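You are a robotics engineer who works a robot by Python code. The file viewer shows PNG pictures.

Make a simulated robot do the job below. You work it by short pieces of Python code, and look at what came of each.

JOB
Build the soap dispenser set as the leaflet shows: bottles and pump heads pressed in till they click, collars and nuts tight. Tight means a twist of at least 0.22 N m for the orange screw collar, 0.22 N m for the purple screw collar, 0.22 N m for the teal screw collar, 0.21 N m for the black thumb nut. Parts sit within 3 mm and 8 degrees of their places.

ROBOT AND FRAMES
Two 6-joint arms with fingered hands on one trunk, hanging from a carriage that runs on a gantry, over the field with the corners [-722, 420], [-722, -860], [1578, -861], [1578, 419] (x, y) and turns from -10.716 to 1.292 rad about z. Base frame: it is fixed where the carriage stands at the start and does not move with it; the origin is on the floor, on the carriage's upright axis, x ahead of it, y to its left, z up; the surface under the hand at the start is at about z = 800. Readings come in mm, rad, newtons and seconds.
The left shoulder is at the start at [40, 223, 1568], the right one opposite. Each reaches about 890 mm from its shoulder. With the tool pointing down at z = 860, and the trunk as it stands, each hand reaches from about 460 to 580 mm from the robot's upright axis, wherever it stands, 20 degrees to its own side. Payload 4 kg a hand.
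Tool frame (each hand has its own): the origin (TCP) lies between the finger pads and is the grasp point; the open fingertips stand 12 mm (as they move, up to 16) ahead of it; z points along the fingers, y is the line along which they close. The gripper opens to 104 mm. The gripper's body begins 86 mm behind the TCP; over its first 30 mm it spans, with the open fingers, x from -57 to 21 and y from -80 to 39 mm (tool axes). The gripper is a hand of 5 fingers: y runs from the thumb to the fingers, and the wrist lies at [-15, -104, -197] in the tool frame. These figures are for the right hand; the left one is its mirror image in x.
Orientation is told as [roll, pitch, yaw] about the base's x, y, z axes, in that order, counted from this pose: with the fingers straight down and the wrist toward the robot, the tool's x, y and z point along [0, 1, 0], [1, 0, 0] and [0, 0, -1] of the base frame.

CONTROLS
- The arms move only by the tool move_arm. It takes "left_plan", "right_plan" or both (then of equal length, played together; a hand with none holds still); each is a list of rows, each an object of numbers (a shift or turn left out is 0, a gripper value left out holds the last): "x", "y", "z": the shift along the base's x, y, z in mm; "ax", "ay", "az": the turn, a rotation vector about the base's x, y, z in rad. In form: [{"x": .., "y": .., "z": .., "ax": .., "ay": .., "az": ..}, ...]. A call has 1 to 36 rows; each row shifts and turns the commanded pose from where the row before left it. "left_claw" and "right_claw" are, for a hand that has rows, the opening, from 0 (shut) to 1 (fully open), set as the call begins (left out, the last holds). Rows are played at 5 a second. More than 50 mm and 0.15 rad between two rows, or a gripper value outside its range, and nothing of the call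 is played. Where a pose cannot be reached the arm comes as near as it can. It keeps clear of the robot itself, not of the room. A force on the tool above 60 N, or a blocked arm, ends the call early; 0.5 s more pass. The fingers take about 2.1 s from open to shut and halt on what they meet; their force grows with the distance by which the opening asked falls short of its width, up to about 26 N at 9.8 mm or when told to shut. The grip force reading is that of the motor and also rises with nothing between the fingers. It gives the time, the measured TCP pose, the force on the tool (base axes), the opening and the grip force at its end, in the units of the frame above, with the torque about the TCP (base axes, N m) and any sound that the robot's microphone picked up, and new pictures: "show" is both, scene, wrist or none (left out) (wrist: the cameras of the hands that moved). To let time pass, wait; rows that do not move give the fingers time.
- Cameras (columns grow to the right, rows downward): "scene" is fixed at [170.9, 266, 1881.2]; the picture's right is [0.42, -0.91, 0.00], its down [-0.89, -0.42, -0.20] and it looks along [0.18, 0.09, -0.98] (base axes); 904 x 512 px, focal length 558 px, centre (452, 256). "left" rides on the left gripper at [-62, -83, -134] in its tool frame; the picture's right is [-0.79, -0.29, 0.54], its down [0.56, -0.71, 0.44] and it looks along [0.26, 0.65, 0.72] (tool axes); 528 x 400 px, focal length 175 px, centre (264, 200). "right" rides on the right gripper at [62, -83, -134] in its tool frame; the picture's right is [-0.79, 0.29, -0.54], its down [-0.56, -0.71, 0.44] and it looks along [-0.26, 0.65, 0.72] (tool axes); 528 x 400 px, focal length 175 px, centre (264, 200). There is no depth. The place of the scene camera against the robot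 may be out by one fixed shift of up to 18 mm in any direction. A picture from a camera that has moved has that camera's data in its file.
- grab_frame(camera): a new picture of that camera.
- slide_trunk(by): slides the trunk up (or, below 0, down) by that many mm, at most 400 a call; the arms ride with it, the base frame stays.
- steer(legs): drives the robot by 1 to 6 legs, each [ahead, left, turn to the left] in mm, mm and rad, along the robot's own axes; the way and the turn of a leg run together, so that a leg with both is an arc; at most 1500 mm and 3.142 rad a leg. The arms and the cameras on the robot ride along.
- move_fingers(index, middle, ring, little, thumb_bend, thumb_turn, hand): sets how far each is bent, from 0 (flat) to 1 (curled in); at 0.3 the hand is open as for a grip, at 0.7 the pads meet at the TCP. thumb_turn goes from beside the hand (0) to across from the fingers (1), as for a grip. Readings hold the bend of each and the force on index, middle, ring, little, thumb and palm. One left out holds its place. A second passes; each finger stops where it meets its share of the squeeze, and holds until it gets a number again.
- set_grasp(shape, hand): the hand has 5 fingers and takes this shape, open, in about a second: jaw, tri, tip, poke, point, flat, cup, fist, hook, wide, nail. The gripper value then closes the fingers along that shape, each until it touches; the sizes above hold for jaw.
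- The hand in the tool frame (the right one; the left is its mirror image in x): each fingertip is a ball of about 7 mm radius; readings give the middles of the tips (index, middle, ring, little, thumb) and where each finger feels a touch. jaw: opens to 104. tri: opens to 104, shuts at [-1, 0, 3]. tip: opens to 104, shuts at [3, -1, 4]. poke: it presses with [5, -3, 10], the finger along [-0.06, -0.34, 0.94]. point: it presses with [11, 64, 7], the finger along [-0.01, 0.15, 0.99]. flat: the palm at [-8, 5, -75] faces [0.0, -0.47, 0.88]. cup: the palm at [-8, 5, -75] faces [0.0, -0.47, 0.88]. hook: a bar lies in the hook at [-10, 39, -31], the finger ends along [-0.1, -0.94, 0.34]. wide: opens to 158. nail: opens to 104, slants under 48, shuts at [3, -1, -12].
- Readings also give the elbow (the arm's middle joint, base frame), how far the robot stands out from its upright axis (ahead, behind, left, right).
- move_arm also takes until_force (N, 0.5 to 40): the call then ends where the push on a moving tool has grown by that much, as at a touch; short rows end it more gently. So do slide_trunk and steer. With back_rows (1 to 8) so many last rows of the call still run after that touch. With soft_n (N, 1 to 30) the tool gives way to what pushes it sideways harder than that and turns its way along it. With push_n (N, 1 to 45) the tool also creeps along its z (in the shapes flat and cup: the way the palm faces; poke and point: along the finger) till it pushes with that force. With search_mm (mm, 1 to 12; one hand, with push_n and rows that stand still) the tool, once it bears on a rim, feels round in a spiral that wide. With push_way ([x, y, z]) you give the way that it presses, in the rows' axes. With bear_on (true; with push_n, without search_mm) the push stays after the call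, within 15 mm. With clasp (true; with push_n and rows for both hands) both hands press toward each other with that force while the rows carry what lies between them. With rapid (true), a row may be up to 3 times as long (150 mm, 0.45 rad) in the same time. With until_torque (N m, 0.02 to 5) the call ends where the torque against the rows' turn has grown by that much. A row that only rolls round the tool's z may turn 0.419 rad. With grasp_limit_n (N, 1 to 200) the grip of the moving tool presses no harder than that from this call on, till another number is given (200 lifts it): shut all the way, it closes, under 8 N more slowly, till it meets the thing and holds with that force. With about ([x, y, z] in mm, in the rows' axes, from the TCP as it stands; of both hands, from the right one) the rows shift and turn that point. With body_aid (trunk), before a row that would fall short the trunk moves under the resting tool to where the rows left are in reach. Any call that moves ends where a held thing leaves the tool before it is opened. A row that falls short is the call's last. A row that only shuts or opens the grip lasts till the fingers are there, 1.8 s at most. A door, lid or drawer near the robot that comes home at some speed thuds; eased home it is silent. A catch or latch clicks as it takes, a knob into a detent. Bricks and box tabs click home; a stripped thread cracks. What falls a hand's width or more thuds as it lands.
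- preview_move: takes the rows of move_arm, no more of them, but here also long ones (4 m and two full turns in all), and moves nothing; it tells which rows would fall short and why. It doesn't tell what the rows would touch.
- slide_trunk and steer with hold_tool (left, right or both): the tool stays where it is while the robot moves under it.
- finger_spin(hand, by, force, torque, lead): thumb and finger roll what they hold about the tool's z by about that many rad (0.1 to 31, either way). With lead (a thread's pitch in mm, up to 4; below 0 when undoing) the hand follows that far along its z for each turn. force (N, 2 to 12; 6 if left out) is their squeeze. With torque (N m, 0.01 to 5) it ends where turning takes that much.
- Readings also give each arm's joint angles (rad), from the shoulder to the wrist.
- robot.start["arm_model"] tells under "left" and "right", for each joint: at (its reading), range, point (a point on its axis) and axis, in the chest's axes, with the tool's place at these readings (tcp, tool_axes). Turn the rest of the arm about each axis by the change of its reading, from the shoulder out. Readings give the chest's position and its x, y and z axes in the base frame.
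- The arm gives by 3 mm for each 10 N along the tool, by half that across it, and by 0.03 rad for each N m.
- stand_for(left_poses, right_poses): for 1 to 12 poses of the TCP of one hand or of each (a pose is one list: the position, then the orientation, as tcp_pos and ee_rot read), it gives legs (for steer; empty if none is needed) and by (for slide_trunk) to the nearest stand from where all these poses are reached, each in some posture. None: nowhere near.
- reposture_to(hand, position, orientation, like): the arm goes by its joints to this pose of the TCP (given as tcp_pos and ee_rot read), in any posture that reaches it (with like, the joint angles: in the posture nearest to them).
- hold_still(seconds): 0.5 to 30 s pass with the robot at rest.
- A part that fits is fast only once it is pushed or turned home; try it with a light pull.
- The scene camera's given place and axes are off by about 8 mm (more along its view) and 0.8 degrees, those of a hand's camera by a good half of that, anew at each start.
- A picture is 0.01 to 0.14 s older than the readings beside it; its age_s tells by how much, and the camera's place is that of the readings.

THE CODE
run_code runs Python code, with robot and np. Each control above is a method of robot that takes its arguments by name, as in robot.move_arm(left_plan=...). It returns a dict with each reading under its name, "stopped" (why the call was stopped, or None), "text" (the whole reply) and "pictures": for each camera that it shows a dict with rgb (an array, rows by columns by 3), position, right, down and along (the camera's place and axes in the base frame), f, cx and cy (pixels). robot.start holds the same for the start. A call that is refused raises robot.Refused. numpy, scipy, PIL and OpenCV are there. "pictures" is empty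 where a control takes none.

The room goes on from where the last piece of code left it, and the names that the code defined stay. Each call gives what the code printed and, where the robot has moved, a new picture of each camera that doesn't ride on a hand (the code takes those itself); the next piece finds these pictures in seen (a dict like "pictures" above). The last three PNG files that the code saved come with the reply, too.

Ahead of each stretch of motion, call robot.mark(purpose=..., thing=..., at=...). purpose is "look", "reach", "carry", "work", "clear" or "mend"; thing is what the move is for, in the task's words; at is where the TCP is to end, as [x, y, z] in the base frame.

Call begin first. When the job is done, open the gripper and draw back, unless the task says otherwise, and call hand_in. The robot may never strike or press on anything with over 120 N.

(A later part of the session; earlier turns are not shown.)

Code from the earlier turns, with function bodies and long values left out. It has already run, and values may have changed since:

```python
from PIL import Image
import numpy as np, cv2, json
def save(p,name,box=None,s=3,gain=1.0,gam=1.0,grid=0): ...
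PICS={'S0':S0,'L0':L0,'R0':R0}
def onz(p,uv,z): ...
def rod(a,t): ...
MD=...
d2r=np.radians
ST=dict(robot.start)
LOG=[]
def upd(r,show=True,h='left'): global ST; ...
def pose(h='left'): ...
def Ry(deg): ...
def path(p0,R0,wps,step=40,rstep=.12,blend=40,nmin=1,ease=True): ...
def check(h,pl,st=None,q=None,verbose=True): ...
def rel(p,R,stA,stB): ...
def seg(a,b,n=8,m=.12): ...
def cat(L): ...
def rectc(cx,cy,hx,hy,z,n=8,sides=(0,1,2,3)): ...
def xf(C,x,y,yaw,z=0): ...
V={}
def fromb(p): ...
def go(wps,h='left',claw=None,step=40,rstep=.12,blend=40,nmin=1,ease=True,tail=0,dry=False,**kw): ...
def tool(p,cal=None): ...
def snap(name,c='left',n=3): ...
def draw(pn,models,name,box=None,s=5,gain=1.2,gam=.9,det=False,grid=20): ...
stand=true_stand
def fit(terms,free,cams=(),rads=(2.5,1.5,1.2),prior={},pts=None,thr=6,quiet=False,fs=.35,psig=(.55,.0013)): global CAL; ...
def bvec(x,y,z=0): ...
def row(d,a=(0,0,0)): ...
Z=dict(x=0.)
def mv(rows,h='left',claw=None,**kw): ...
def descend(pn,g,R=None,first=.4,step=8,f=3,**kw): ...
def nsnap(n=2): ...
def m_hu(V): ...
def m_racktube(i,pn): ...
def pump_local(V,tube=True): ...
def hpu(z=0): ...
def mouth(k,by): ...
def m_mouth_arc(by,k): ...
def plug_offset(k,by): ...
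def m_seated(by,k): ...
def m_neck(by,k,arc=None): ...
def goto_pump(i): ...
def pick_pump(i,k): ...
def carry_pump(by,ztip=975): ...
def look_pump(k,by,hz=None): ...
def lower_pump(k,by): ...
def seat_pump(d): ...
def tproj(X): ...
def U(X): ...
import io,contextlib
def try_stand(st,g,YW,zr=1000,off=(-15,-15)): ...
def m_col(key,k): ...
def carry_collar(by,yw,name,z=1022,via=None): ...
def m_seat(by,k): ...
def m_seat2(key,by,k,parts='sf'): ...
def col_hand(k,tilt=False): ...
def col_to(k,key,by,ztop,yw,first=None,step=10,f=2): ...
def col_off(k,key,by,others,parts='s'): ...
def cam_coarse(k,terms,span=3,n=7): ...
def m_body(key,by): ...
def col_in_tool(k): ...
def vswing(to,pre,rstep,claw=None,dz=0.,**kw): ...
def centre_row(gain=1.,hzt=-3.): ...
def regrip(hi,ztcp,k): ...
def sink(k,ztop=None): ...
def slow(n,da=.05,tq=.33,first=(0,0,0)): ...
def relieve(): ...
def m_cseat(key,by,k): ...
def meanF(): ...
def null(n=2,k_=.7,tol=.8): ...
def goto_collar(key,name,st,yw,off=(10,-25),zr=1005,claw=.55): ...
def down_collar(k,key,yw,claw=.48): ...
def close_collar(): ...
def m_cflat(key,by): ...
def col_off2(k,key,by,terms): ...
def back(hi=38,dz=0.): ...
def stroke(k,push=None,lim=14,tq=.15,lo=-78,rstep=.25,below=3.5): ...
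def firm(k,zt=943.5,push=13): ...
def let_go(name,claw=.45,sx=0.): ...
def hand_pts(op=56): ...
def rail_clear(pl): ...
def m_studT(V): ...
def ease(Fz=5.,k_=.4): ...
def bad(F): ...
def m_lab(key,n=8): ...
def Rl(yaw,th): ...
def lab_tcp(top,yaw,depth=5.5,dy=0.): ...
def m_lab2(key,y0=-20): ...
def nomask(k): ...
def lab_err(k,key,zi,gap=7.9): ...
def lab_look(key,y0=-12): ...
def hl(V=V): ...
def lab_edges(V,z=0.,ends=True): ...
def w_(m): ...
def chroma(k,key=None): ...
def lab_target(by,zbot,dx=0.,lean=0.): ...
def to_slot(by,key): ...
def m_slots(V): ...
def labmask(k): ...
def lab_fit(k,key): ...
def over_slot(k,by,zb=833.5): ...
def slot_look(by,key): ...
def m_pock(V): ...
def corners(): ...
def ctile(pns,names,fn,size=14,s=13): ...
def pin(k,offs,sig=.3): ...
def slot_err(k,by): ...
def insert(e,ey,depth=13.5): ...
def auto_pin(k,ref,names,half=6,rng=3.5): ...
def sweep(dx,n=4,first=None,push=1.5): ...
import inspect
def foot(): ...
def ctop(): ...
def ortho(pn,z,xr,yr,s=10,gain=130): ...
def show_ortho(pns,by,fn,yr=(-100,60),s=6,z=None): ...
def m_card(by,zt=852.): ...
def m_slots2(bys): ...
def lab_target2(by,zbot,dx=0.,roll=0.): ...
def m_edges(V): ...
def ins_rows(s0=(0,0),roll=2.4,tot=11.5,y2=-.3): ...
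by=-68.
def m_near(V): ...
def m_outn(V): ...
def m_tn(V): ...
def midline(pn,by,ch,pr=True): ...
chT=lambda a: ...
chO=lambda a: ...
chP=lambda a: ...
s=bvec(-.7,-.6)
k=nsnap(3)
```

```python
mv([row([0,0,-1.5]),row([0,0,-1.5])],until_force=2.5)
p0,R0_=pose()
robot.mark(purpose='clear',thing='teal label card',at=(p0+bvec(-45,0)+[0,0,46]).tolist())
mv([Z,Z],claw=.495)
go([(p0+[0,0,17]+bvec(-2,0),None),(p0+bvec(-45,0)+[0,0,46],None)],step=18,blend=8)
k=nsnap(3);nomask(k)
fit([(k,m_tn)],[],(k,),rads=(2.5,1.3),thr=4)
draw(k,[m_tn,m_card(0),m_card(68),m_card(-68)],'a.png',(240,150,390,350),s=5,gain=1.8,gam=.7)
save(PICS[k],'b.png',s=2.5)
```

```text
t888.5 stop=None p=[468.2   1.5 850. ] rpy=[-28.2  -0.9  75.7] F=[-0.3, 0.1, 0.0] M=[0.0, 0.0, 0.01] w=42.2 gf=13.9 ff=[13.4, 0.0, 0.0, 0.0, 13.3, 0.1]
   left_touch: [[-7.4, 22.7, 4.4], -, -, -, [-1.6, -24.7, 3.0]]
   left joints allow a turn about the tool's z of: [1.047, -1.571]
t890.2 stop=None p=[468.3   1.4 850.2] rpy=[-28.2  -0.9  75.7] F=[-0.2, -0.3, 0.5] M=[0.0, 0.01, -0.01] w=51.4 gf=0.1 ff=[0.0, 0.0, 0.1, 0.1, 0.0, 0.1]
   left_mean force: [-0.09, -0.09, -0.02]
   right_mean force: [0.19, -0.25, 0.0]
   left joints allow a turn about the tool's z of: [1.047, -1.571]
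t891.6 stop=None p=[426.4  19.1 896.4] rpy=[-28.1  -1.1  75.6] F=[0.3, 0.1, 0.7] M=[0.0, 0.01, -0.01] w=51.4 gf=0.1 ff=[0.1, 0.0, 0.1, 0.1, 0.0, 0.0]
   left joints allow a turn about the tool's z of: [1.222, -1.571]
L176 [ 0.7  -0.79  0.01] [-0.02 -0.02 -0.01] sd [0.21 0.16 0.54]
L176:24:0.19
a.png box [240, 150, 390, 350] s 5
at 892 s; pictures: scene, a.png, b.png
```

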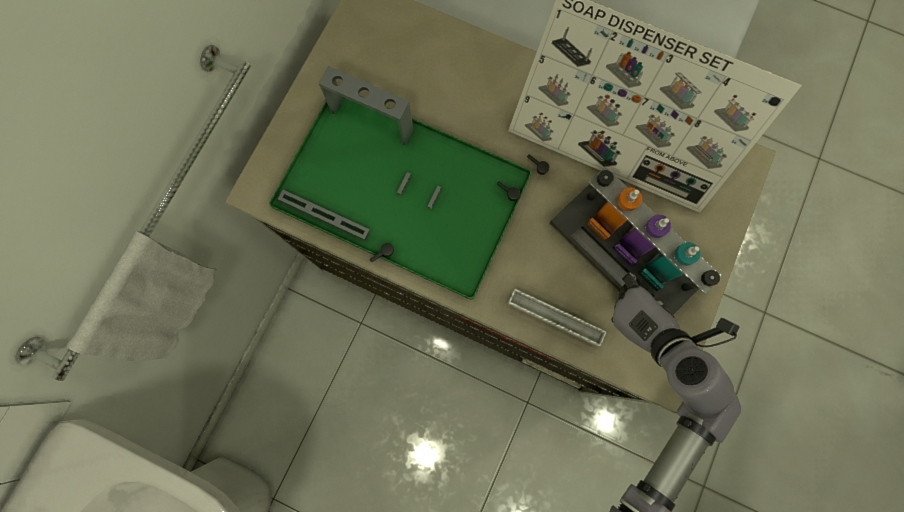

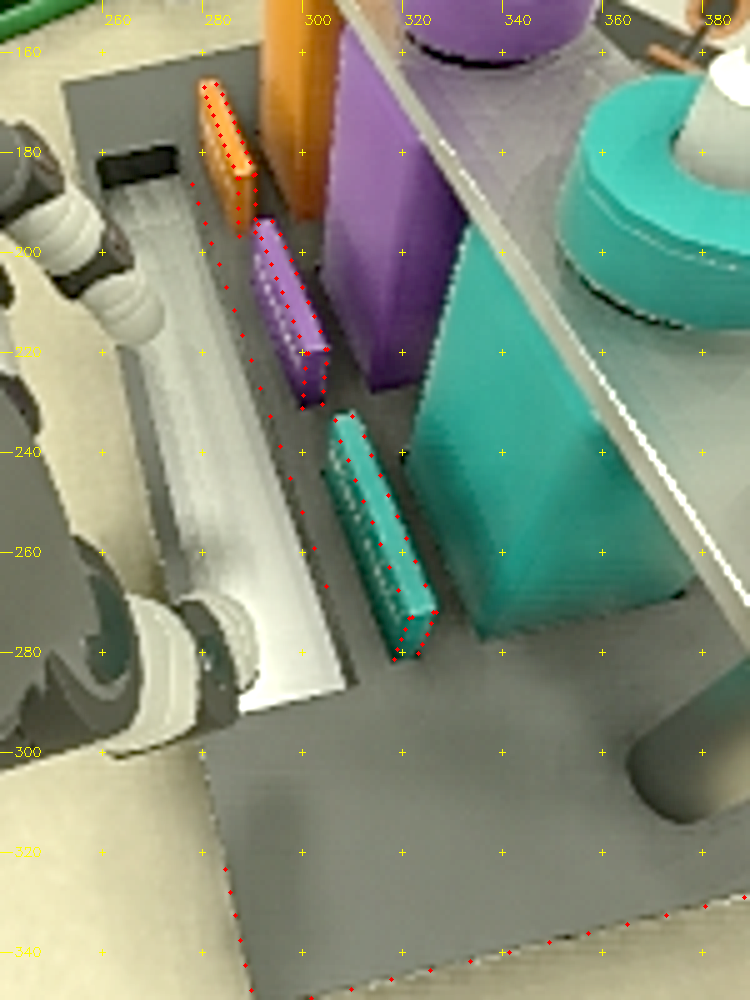

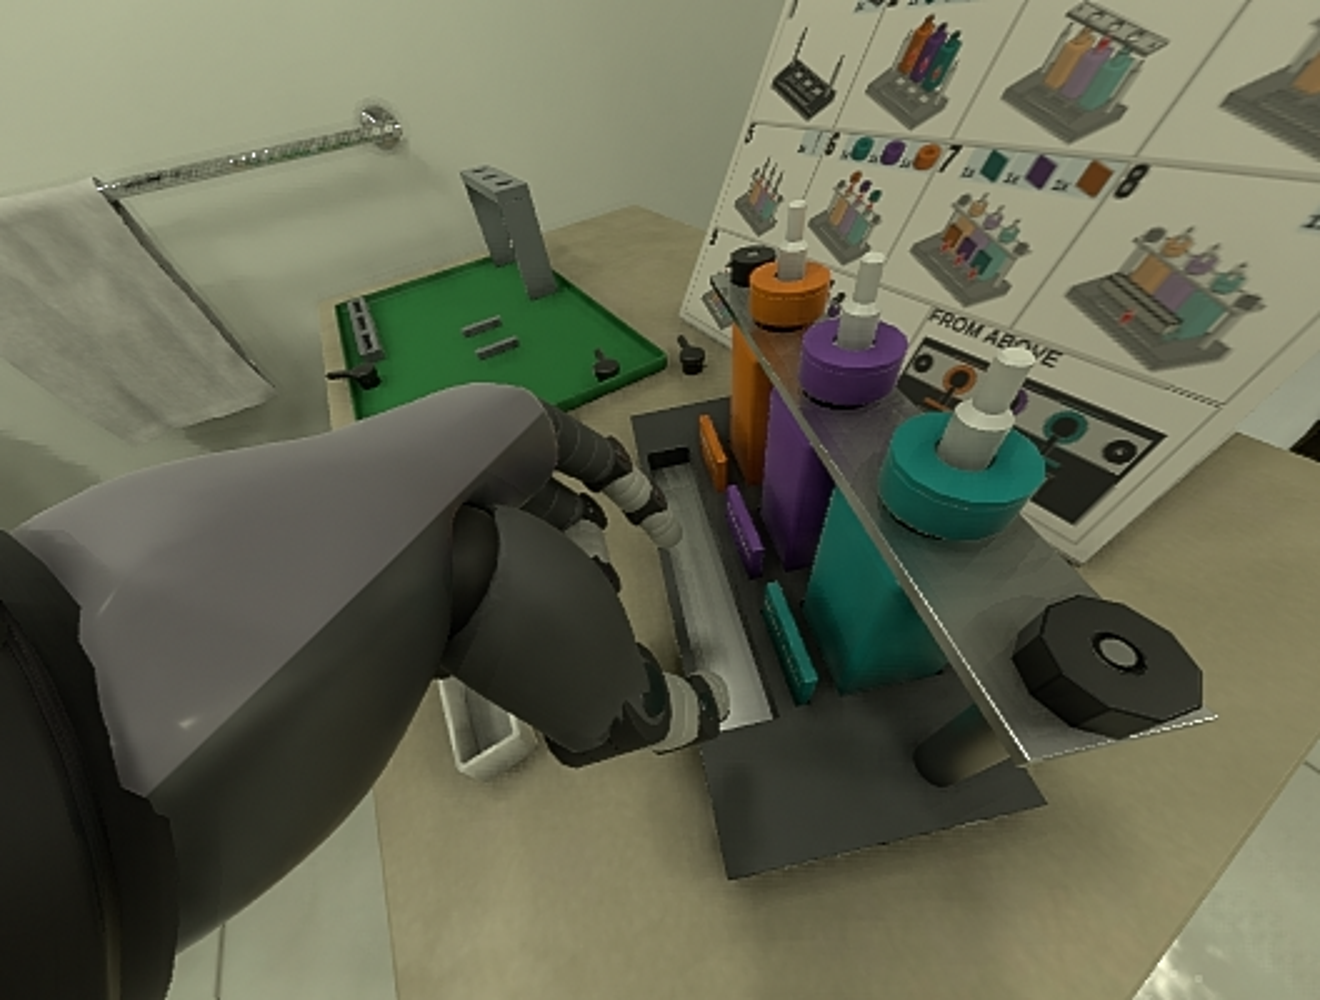

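```python
ims=[]
for pn in ['L154','L160','L165','L170']:
    a=PICS[pn]['f32'][255:400,130:260]
    im=cv2.resize(a,None,fx=4,fy=4,interpolation=cv2.INTER_CUBIC);im=(255*np.clip(im/200,0,1)**.8).astype(np.uint8).copy()
    cv2.putText(im,pn,(2,16),0,.6,(255,255,0),1);ims.append(im)
Image.fromarray(np.hstack(ims)).save('a.png')
snap('S176','scene',4)
save(PICS['S176'],'b.png',(490,270,630,360),s=9,grid=20)
save(PICS['L170'],'c.png',(400,20,528,200),s=6,gain=1.3)
print([n for n in PICS if n.startswith('S')][-8:]); print({a:V[a] for a in ['tx','th','tl','ox','oh','ol']})
```

```text
['S19', 'S20', 'S21', 'S22', 'S23', 'S24', 'S25', 'S176']
{'tx': np.float64(-69.69424812437816), 'th': np.float64(15.367472994475758), 'tl': np.float64(95.61870888578233), 'ox': np.float64(-29.952569669442884), 'oh': np.float64(62.204839349569134), 'ol': np.float64(145.101104058508)}
at 892 s; pictures: b.png, c.png
```

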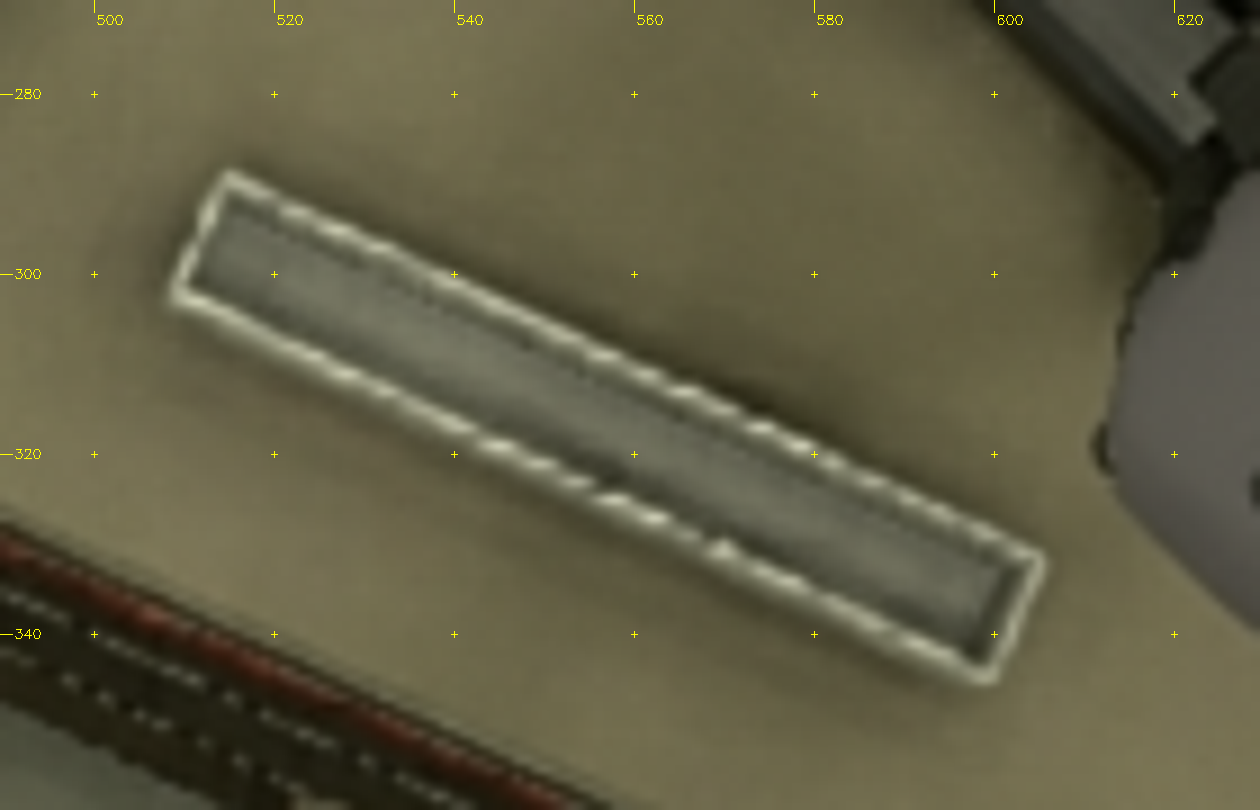

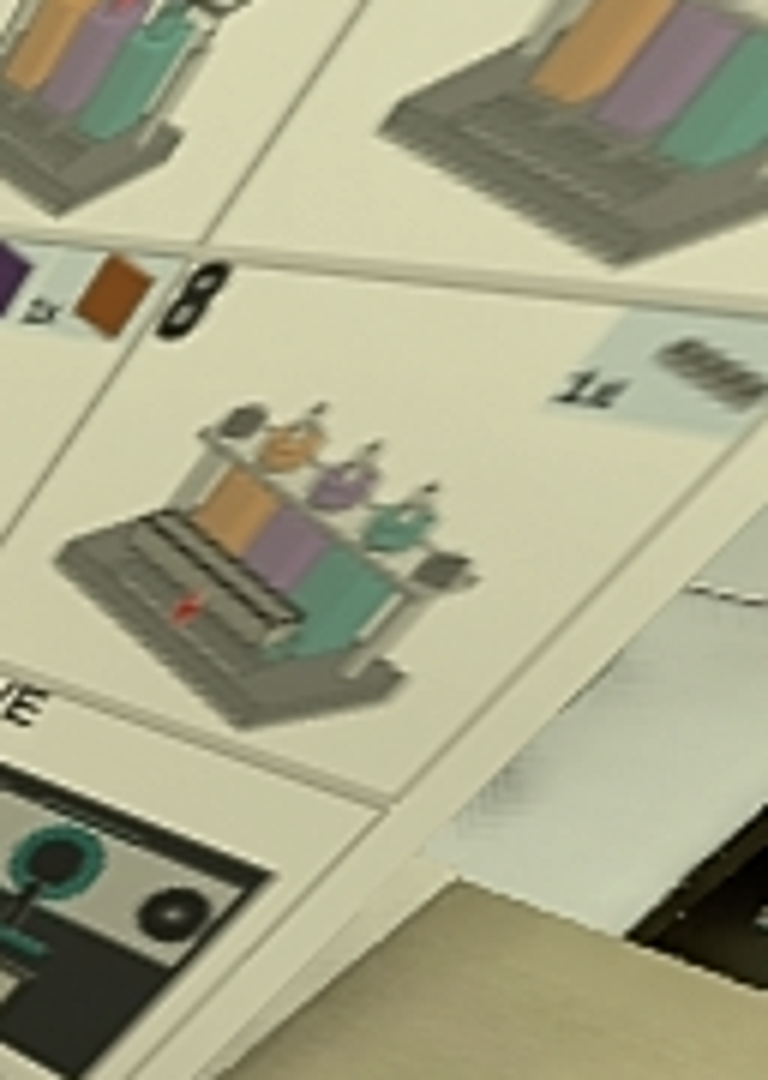

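```python
ims=[]
for pn in ['L154','L160','L165','L170']:
    a=PICS[pn]['f32'][255:400,130:260]
    im=cv2.resize(a,None,fx=4,fy=4,interpolation=cv2.INTER_CUBIC);im=(255*np.clip(im/200,0,1)**.8).astype(np.uint8).copy()
    cv2.putText(im,pn,(2,16),0,.6,(255,255,0),1);ims.append(im)
Image.fromarray(np.hstack(ims)).save('d1.png')
for z in(822,828,834):
    c=np.array([onz(PICS['S176'],u,z) for u in[(514.5,288.2),(606,331.7),(599.8,346),(507.8,303)]]);print(z,c[:,:2].round(1).tolist(),c.mean(0))
```

```text
822 [[353.0, 225.4], [350.6, 35.2], [320.8, 35.8], [321.5, 225.5]] [336.48 130.49 822.  ]
828 [[351.9, 225.7], [349.5, 36.5], [319.9, 37.1], [320.6, 225.7]] [335.47 131.26 828.  ]
834 [[350.8, 225.9], [348.4, 37.8], [319.0, 38.4], [319.6, 226.0]] [334.46 132.04 834.  ]
at 892 s; pictures: none, as the robot has not moved
```

```python
V.update(dx=336.,dy=130.8,dw=-.55,dh=14.6,dl=94.8,dz=822.)
def m_drip(sides=(0,1,2,3),low=()):
    def f(V):
        L=[rectc(0,0,V['dh'],V['dl'],V['dz'],16 if s%2==0 else 4,(s,)) for s in sides]+[rectc(0,0,V['dh'],V['dl'],800.5,16 if s%2==0 else 4,(s,)) for s in low]
        return xf(cat(L),V['dx'],V['dy'],V['dw'])
    return f
ims=[]
for pn in ['L154','L160','L165','L176']:
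    with contextlib.redirect_stdout(io.StringIO()): draw(pn,[m_drip(low=(0,1))],'/tmp/t.png',(120,255,240,400),s=6,gain=1.2,gam=.8)
    ims.append(np.array(Image.open('/tmp/t.png')))
Image.fromarray(np.hstack(ims[:2])).save('a.png');Image.fromarray(np.hstack(ims[2:])).save('b.png')
```

```text
at 892 s; pictures: t.png, a.png, b.png
```

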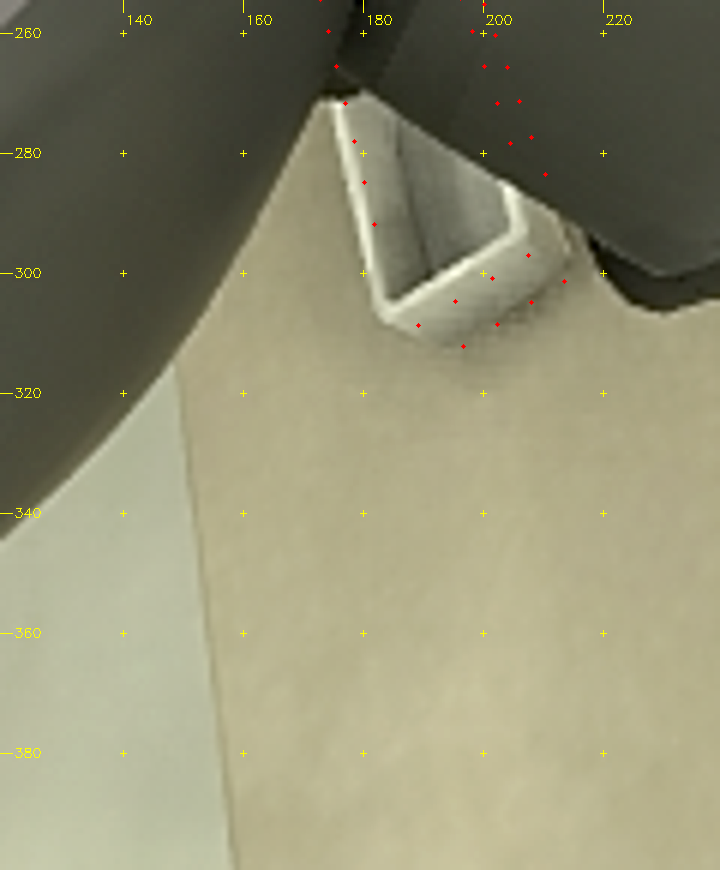

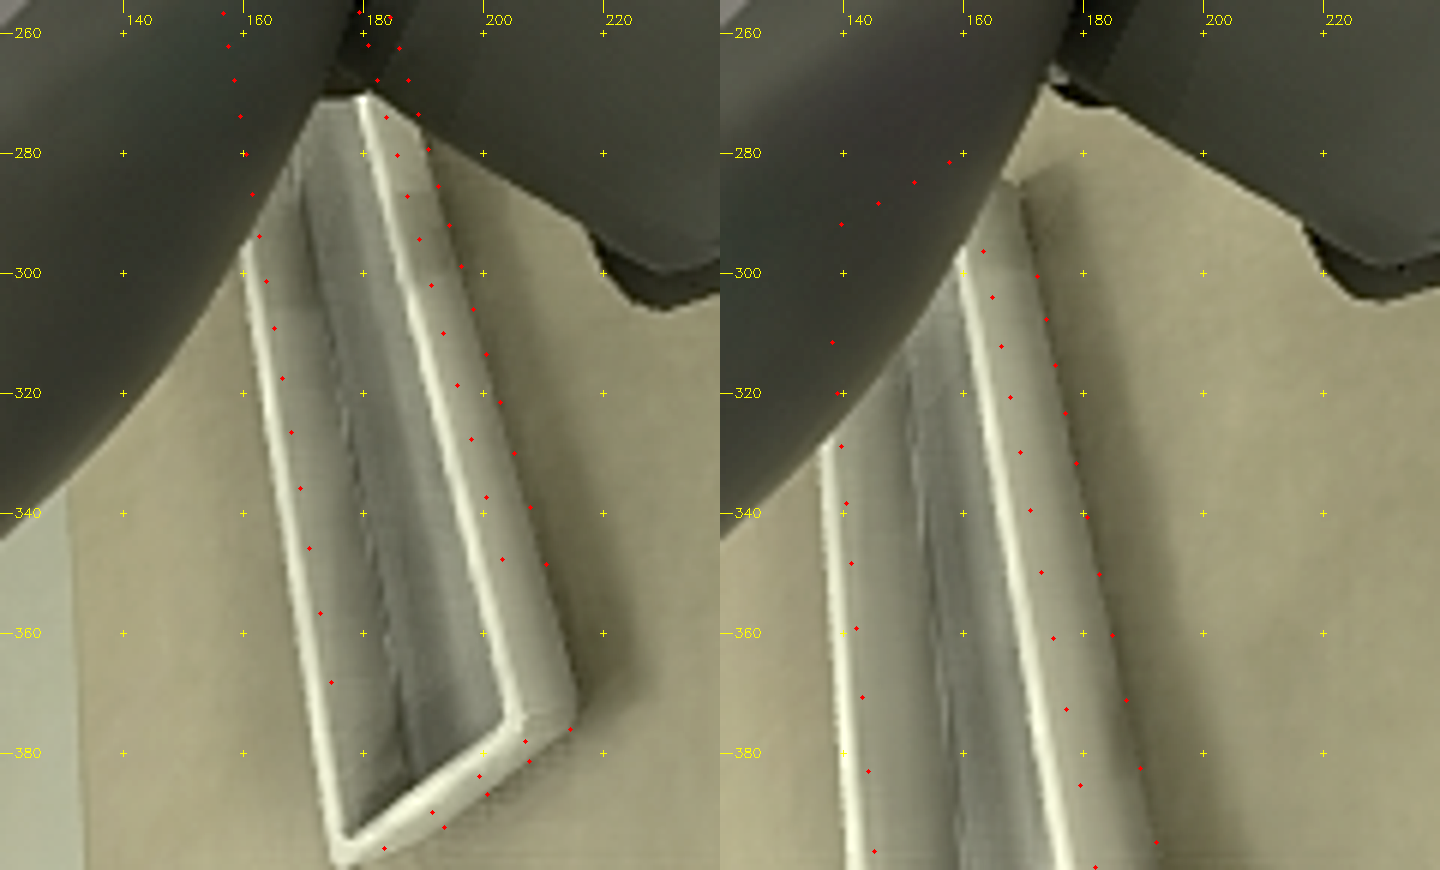

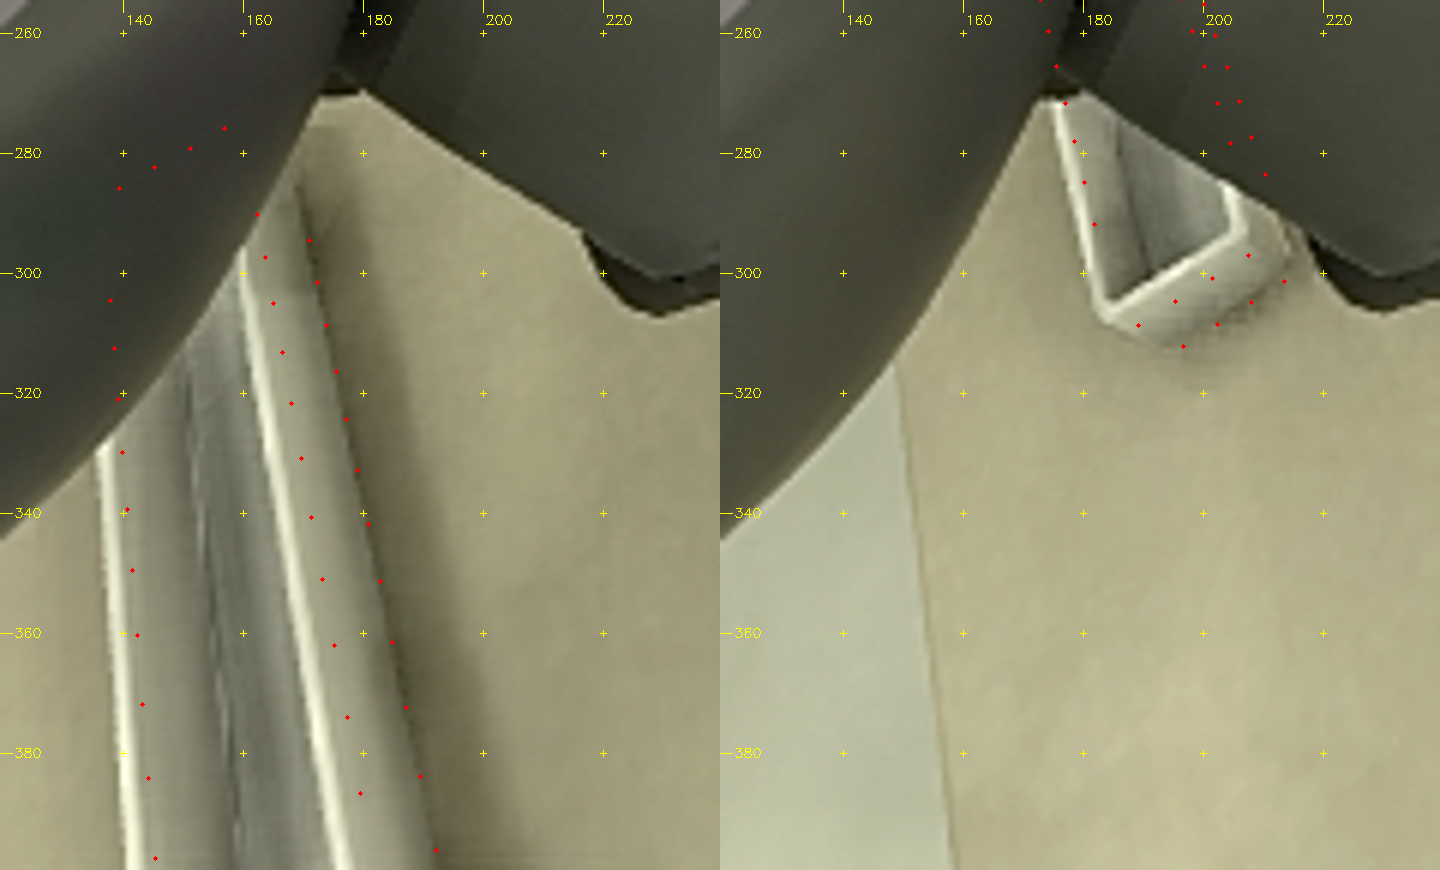

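```python
def m_dr(top=(),low=(),rng=None):
    def f(V):
        L=[]
        for z,ss in((V['dz'],top),(800.5,low)):
            for s in ss:
                h,l=V['dh'],V['dl'];a,b=rng or(-92,92)
                L.append({0:lambda:seg((h,a,z),(h,b,z),14,0),2:lambda:seg((-h,a,z),(-h,b,z),14,0),1:lambda:seg((-h+3,-l,z),(h-3,-l,z),5,0),3:lambda:seg((-h+3,l,z),(h-3,l,z),5,0)}[s]())
        return xf(cat(L),V['dx'],V['dy'],V['dw'])
    return f
V.update(dz=830.,dx=335.3,dy=131.5)
TD=[('L154',m_dr((0,2,1),(0,),(-92,-10))),('L160',m_dr((0,2),(0,),(-30,40))),('L165',m_dr((0,2),(0,),(-30,40))),('L176',m_dr((2,1),(),(-92,-55))),('S176',m_dr((0,1,2,3)))]
fit(TD,['dx','dy','dw','dh','dl','dz'],rads=(1.5,1.2,1.2),thr=5)
ims=[]
for pn,m in TD[:4]:
    with contextlib.redirect_stdout(io.StringIO()): draw(pn,[m_drip(low=(0,1))],'/tmp/t.png',(130,265,225,400),s=5,gain=1.2,gam=.8)
    ims.append(np.array(Image.open('/tmp/t.png')))
Image.fromarray(np.hstack(ims)).save('a.png')
draw('S176',[m_drip()],'b.png',(495,275,620,355),s=8)
```

```text
dx=335.17(0.10), dy=131.41(0.27), dw=-0.81(0.07), dh=14.75(0.06), dl=94.91(0.27), dz=827.27(0.25)
L154:45:0.18 L160:29:0.17 L165:37:0.12 L176:18:0.19 S176:31:0.20
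b.png box [495, 275, 620, 355] s 8
at 892 s; pictures: t.png, a.png, b.png
```

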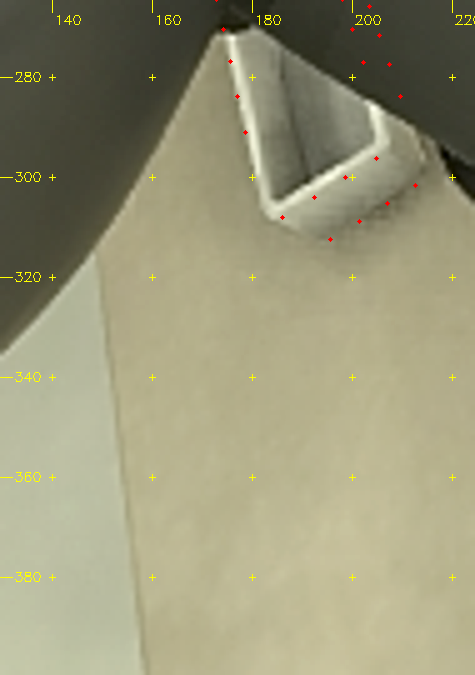

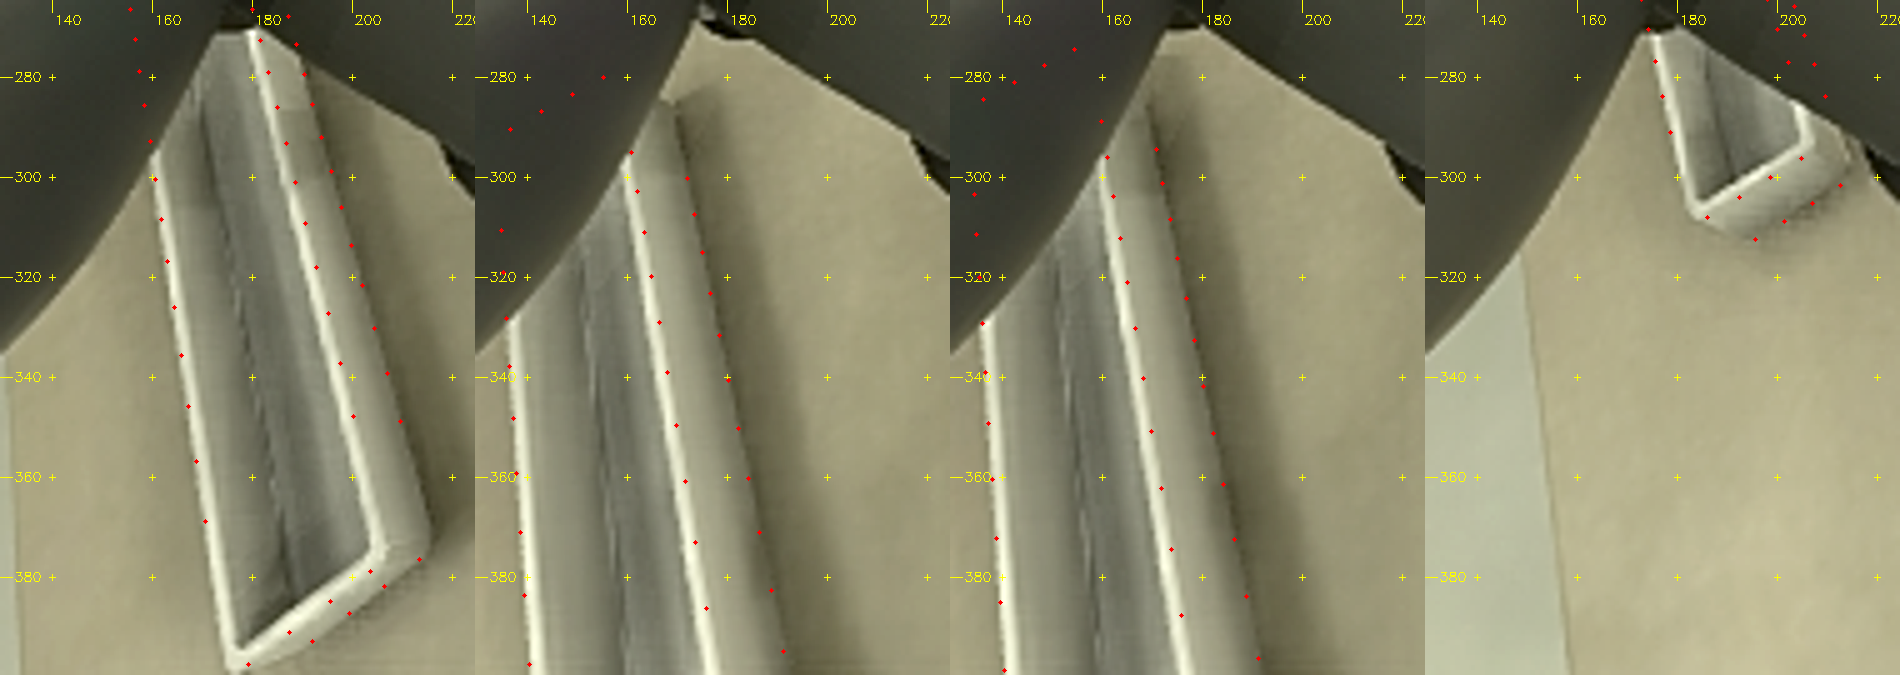

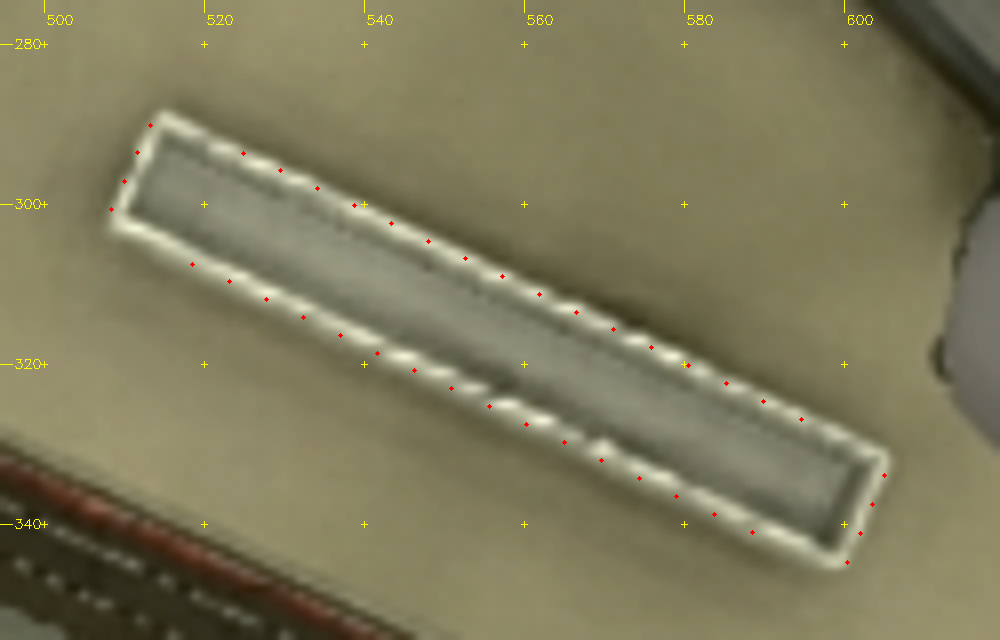

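```python
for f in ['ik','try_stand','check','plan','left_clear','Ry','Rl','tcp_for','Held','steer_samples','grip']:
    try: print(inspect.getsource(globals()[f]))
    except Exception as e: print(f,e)
print(stand(),ST['left_joints'] if 'left_joints' in ST else [a for a in ST if 'joint' in a])
for l in LOG:
    if l.get('left_fingertips') is not None and abs(l['left_fingertips'][1][2])<10 and abs(l['left_fingertips'][2][2])>20 and l['left_gripper_width']<16: print(l['time_s'],l['left_gripper_width'],l['left_fingertips'][:2],l['left_fingertips'][4],l['left_finger_force'])
```

```text
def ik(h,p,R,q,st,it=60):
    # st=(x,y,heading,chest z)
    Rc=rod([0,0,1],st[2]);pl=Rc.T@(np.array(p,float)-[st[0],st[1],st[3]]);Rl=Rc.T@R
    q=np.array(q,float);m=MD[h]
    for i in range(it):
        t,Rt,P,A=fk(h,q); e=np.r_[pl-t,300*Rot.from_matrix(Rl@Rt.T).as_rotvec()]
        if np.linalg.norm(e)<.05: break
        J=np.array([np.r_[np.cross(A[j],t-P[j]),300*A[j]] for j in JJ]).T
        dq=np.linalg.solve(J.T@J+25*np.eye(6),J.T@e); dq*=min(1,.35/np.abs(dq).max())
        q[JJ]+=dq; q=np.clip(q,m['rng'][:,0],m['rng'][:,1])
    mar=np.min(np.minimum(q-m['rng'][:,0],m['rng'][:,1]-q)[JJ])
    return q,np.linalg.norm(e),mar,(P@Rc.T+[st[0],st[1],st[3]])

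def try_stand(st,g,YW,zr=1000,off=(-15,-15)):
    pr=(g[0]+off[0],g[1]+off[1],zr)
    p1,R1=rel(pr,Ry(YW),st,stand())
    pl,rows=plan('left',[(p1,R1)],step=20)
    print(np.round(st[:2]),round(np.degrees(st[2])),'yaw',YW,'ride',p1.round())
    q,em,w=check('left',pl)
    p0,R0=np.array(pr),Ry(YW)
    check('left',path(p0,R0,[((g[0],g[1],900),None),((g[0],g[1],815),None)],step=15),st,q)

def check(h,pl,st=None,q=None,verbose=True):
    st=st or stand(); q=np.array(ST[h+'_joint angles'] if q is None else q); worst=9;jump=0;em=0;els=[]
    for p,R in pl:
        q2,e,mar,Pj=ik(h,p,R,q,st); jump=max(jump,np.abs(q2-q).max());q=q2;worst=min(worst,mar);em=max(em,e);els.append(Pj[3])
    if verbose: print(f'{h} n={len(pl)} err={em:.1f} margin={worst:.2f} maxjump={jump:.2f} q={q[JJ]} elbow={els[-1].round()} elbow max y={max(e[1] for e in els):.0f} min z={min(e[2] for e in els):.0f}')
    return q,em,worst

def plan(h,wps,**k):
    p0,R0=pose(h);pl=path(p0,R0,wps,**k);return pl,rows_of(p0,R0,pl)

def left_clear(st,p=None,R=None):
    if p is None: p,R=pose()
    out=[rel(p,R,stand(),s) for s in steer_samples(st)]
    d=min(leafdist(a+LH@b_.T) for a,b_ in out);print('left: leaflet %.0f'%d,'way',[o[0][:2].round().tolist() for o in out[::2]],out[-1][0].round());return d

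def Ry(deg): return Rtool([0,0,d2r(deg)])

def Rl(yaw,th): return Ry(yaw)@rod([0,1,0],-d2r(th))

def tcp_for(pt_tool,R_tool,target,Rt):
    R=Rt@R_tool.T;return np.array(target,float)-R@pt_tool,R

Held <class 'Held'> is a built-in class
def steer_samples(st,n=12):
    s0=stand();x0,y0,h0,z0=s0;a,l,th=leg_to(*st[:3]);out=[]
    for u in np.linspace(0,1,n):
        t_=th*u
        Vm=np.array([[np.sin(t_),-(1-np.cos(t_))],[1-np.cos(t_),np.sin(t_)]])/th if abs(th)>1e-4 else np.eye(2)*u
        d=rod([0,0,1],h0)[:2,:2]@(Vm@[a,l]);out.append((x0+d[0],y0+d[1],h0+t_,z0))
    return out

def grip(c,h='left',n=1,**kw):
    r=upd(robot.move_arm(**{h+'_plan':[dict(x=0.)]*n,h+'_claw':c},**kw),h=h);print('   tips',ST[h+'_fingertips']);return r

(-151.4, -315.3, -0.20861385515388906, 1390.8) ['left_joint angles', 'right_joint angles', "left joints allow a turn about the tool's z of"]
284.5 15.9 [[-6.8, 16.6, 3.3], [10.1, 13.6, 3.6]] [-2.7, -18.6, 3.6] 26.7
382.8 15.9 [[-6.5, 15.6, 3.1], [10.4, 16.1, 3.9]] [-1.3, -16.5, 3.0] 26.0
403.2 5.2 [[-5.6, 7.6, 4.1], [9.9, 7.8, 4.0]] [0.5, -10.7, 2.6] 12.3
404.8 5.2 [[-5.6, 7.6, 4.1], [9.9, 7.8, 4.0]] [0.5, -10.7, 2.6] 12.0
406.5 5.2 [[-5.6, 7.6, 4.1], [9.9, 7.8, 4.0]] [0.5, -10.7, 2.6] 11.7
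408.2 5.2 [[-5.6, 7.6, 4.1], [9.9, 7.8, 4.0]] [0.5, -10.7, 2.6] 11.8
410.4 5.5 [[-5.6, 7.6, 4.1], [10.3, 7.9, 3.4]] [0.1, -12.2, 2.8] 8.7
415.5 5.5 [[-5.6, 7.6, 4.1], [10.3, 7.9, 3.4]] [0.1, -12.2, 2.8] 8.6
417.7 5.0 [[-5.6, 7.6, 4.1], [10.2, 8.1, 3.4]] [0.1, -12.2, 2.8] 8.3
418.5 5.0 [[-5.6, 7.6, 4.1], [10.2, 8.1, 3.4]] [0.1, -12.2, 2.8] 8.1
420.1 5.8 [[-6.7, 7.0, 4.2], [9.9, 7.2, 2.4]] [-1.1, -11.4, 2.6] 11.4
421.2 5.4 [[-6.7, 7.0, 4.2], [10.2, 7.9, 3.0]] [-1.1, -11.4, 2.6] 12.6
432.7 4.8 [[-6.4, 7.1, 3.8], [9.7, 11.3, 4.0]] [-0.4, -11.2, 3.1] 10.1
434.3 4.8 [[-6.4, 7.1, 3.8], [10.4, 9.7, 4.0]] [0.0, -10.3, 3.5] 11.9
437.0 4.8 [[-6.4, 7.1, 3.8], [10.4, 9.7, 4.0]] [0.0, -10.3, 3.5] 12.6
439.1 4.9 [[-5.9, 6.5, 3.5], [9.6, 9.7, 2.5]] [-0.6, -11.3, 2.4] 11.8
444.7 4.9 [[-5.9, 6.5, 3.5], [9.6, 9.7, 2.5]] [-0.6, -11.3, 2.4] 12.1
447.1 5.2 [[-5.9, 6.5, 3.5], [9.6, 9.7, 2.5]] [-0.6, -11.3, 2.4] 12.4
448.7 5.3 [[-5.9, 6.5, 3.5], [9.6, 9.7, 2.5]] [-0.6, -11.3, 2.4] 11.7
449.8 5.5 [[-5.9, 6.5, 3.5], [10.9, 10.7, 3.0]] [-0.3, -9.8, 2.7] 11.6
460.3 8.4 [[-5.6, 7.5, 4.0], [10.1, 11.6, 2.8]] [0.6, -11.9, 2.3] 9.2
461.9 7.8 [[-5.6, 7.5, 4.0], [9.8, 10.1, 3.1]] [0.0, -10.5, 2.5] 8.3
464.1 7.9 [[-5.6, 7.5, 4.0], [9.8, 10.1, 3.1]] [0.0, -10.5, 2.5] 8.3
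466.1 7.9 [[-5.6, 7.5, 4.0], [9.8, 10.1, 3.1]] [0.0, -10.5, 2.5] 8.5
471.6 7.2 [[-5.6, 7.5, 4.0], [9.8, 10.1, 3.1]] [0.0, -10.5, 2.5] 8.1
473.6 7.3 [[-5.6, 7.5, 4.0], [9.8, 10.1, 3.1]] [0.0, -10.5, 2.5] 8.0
at 892 s; pictures: none, as the robot has not moved
```

```python
WT=2.4
def drip_tcp(depth=5.5):
    c=np.array([V['dx'],V['dy'],V['dz']])+rod([0,0,1],d2r(V['dw']))@[-V['dh']+WT/2,0,0]
    R=Ry(V['dw']);return c-[0,0,depth]-R@[1.,0,3.3],R
g,Rg=drip_tcp();print(g)
pp=fromb([V['tx']-V['dh']+WT/2,0,836]);Rp=Ry(V['bw']);Rpt=rod(bvec(0,1),d2r(-9))@rod(bvec(1,0),d2r(1.5))@Rp
print(pp,Rpt[:,2])
p0,R0_=pose()
wps=[(np.array([370,95,905.]),rod([0,0,1],d2r(-5))@Rl(35,10)),(g+[0,0,40],Rg),(g,None),(g+[0,0,45],None),(pp+[-8,3,35],Rpt),(pp+[0,0,10],None),(pp,Rp)]
for st in [stand(),(-151,-250,-.21,stand()[3]),(-140,-220,-.21,stand()[3])]:
    pl=path(p0,R0_,wps,step=20)
    if st==stand(): check('left',pl,st)
    else:
        p1,R1=rel(p0,R0_,stand(),st);check('left',path(p1,R1,wps,step=20),st)
print(np.array(ST['left_joint angles']),MD['left']['rng'].T)
```

```text
[321.6  130.6  825.07]
[461.04  78.26 836.  ] [ 0.16 -0.03 -0.99]
left n=25 err=0.0 margin=0.62 maxjump=0.15 q=[ 0.24  0.56  1.15  0.85 -0.86 -0.51] elbow=[  69.   52. 1114.] elbow max y=154 min z=1055
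left n=25 err=0.0 margin=0.61 maxjump=0.13 q=[ 0.21  0.44  1.27  0.65 -0.9  -0.37] elbow=[  58.   83. 1093.] elbow max y=174 min z=1054
left n=25 err=0.0 margin=0.60 maxjump=0.12 q=[ 0.17  0.38  1.36  0.56 -0.92 -0.31] elbow=[  55.   98. 1082.] elbow max y=182 min z=1054
[ 0.02  0.19  0.    1.54 -0.52 -1.15  1.85] [[-1.15 -0.4   0.    0.03 -2.86 -2.01 -3.  ]
 [ 2.97  2.57  0.    2.51  2.86  2.01  3.  ]]
at 892 s; pictures: none, as the robot has not moved
```

```python
robot.mark(purpose='reach',thing='drip tray',at=g.tolist())
upd(robot.set_grasp(shape='tri',hand='left'))
go([(np.array([372,82,900.]),Rl(38,12)),(g+[0,0,45],Rg),(g+[0,0,22],None)],claw=.1,step=18,blend=20,tail=1)
k=nsnap(3);print(ST['left_fingertips'])
draw(k,[m_drip(low=(1,2))],'a.png',(120,120,528,400),s=3.5,gain=1.1,gam=.9)
```

```text
t892.5 stop=None p=[426.7  18.9 896.3] rpy=[-28.   -1.   75.6] F=[0.4, 0.5, 1.5] M=[0.02, -0.02, -0.01] w=100.1 gf=0.1 ff=[0.0, 0.1, 0.0, 0.0, 0.0, 0.0]
t895.8 stop=None p=[320.3 131.4 848. ] rpy=[-0.2  0.2 -0.8] F=[-0.3, -0.3, -0.2] M=[-0.02, -0.04, 0.02] w=10.1 gf=0.1 ff=[0.1, 0.0, 0.0, 0.1, 0.0, 0.0]
   left joints allow a turn about the tool's z of: [2.793, -3.142]
[[-7.0, 13.0, 3.5], [10.1, 11.3, 4.2], [25.6, -6.9, -55.7], [41.6, -9.9, -62.2], [0.1, -13.4, 2.8]]
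a.png box [120, 120, 528, 400] s 3.5
at 896 s; pictures: scene, a.png
```

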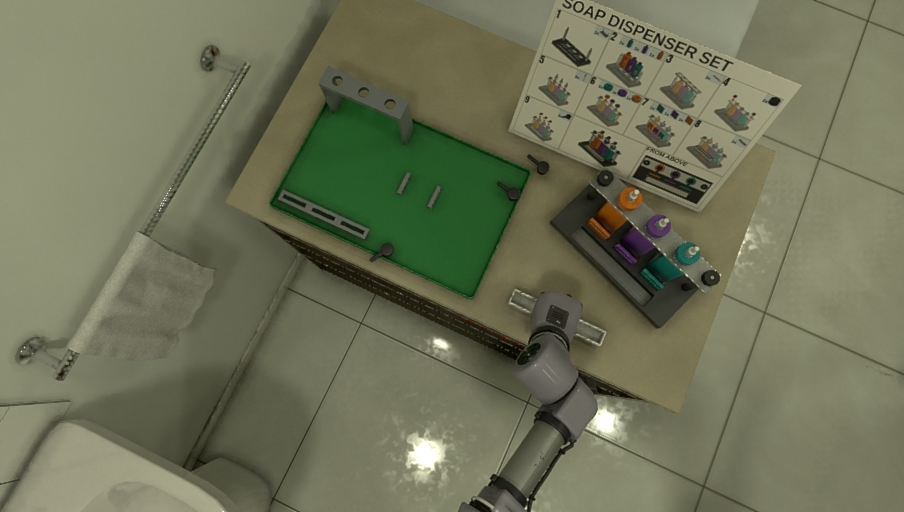

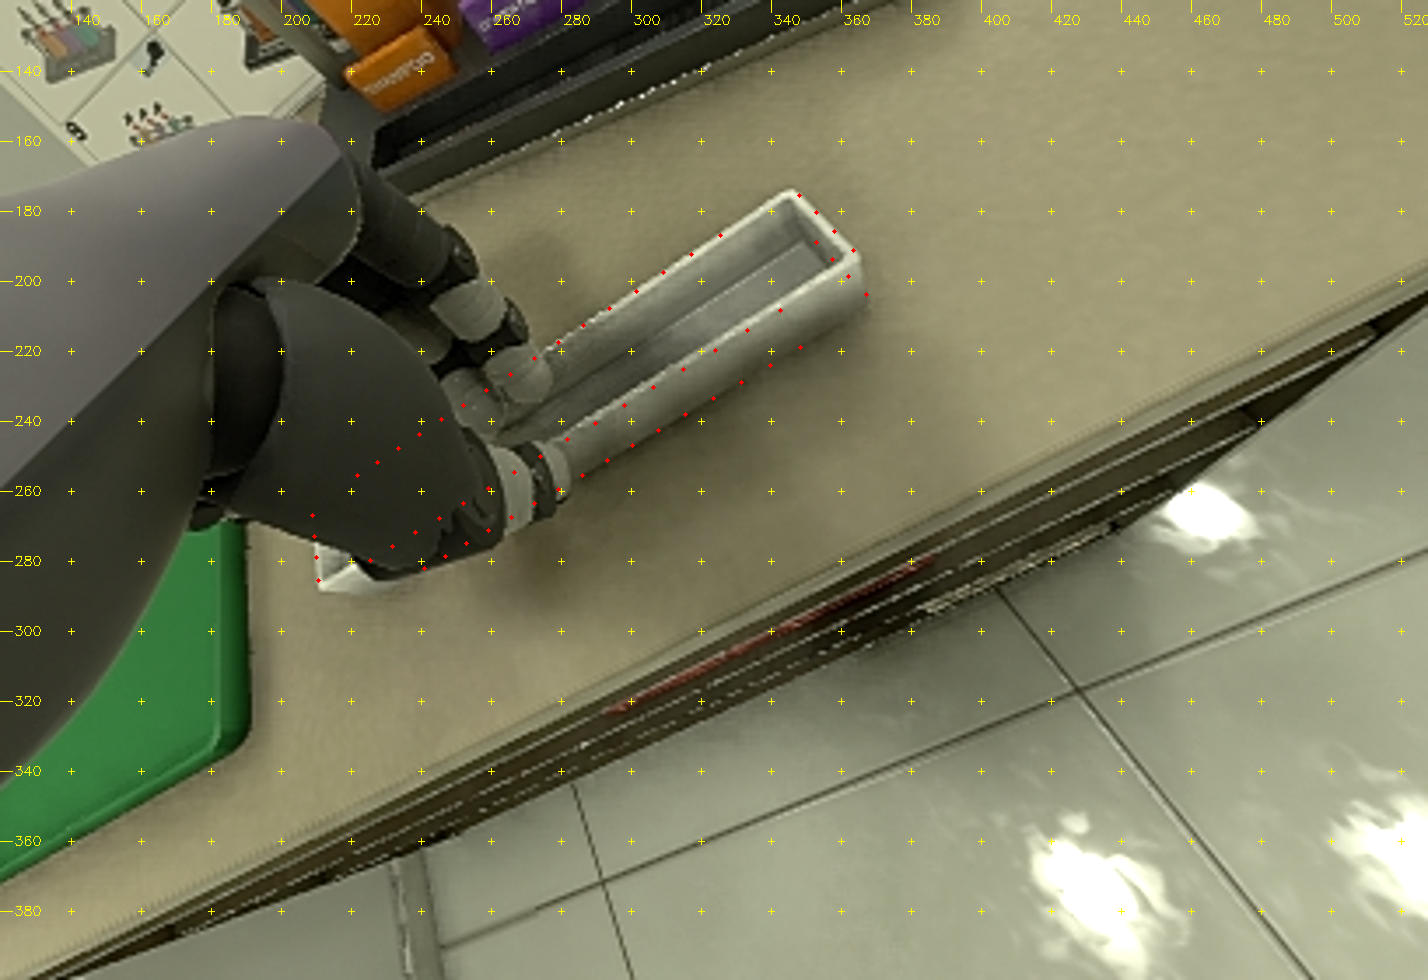

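```python
nomask(k)
mA=lambda V:cat([m_dr((0,2),(2,),(-92,-22))(V),m_dr((1,))(V)])
fit(TD+[(k,mA)],['dx','dy','dw','dh','dl','dz'],(k,),rads=(1.3,1.2),thr=5)
g,Rg=drip_tcp();g=g+[.7,0,0];print(g,tool(PICS[k])[0])
descend(k,g,Rg,step=7,tail=1)
k=nsnap(3);nomask(k);fit([(k,mA)],[],(k,),rads=(1.5,1.2),thr=5);print(tool(PICS[k])[0]-g)
draw(k,[m_drip(low=(1,2))],'a.png',(180,140,400,310),s=6,gain=1.1,gam=.9);KD0=k
```

```text
dx=335.20(0.10), dy=131.39(0.26), dw=-0.80(0.07), dh=14.75(0.05), dl=94.94(0.26), dz=827.38(0.22)
L177 [-0.32  0.11 -0.2 ] [ 0.    0.   -0.01] sd [0.29 0.27 0.45]
L154:45:0.18 L160:29:0.18 L165:37:0.08 L176:19:0.18 S176:32:0.19 L177:40:0.07
[322.34 130.58 825.18] [320.05 131.35 847.8 ]
t897.5 stop=stopped in row 5 (left hand): the force on the tool changed by as much as was asked; the commanded pose now lies on the row's line, as far along as the tool got p=[324.5 128.4 830.7] rpy=[ 0.1 -0.2 -0.7] F=[0.3, 0.8, 0.6] M=[-0.01, -0.04, 0.04] w=10.2 gf=0.1 ff=[0.0, 1.1, 0.1, 0.0, 0.1, 0.0]
   left_touch: [-, [10.5, 27.3, 1.7], -, -, -]
   left joints allow a turn about the tool's z of: [2.094, -3.142]
   stopped in row 5 (left hand): the force on the tool changed by as much as was asked; the commanded pose now lies on the row's line, as far along as the tool got
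L178 [0.81 0.44 0.15] [-0.   -0.01  0.02] sd [0.29 0.22 0.44]
L178:28:0.28
[ 2.82 -1.18  5.42]
a.png box [180, 140, 400, 310] s 6
at 897 s; pictures: scene, a.png
```

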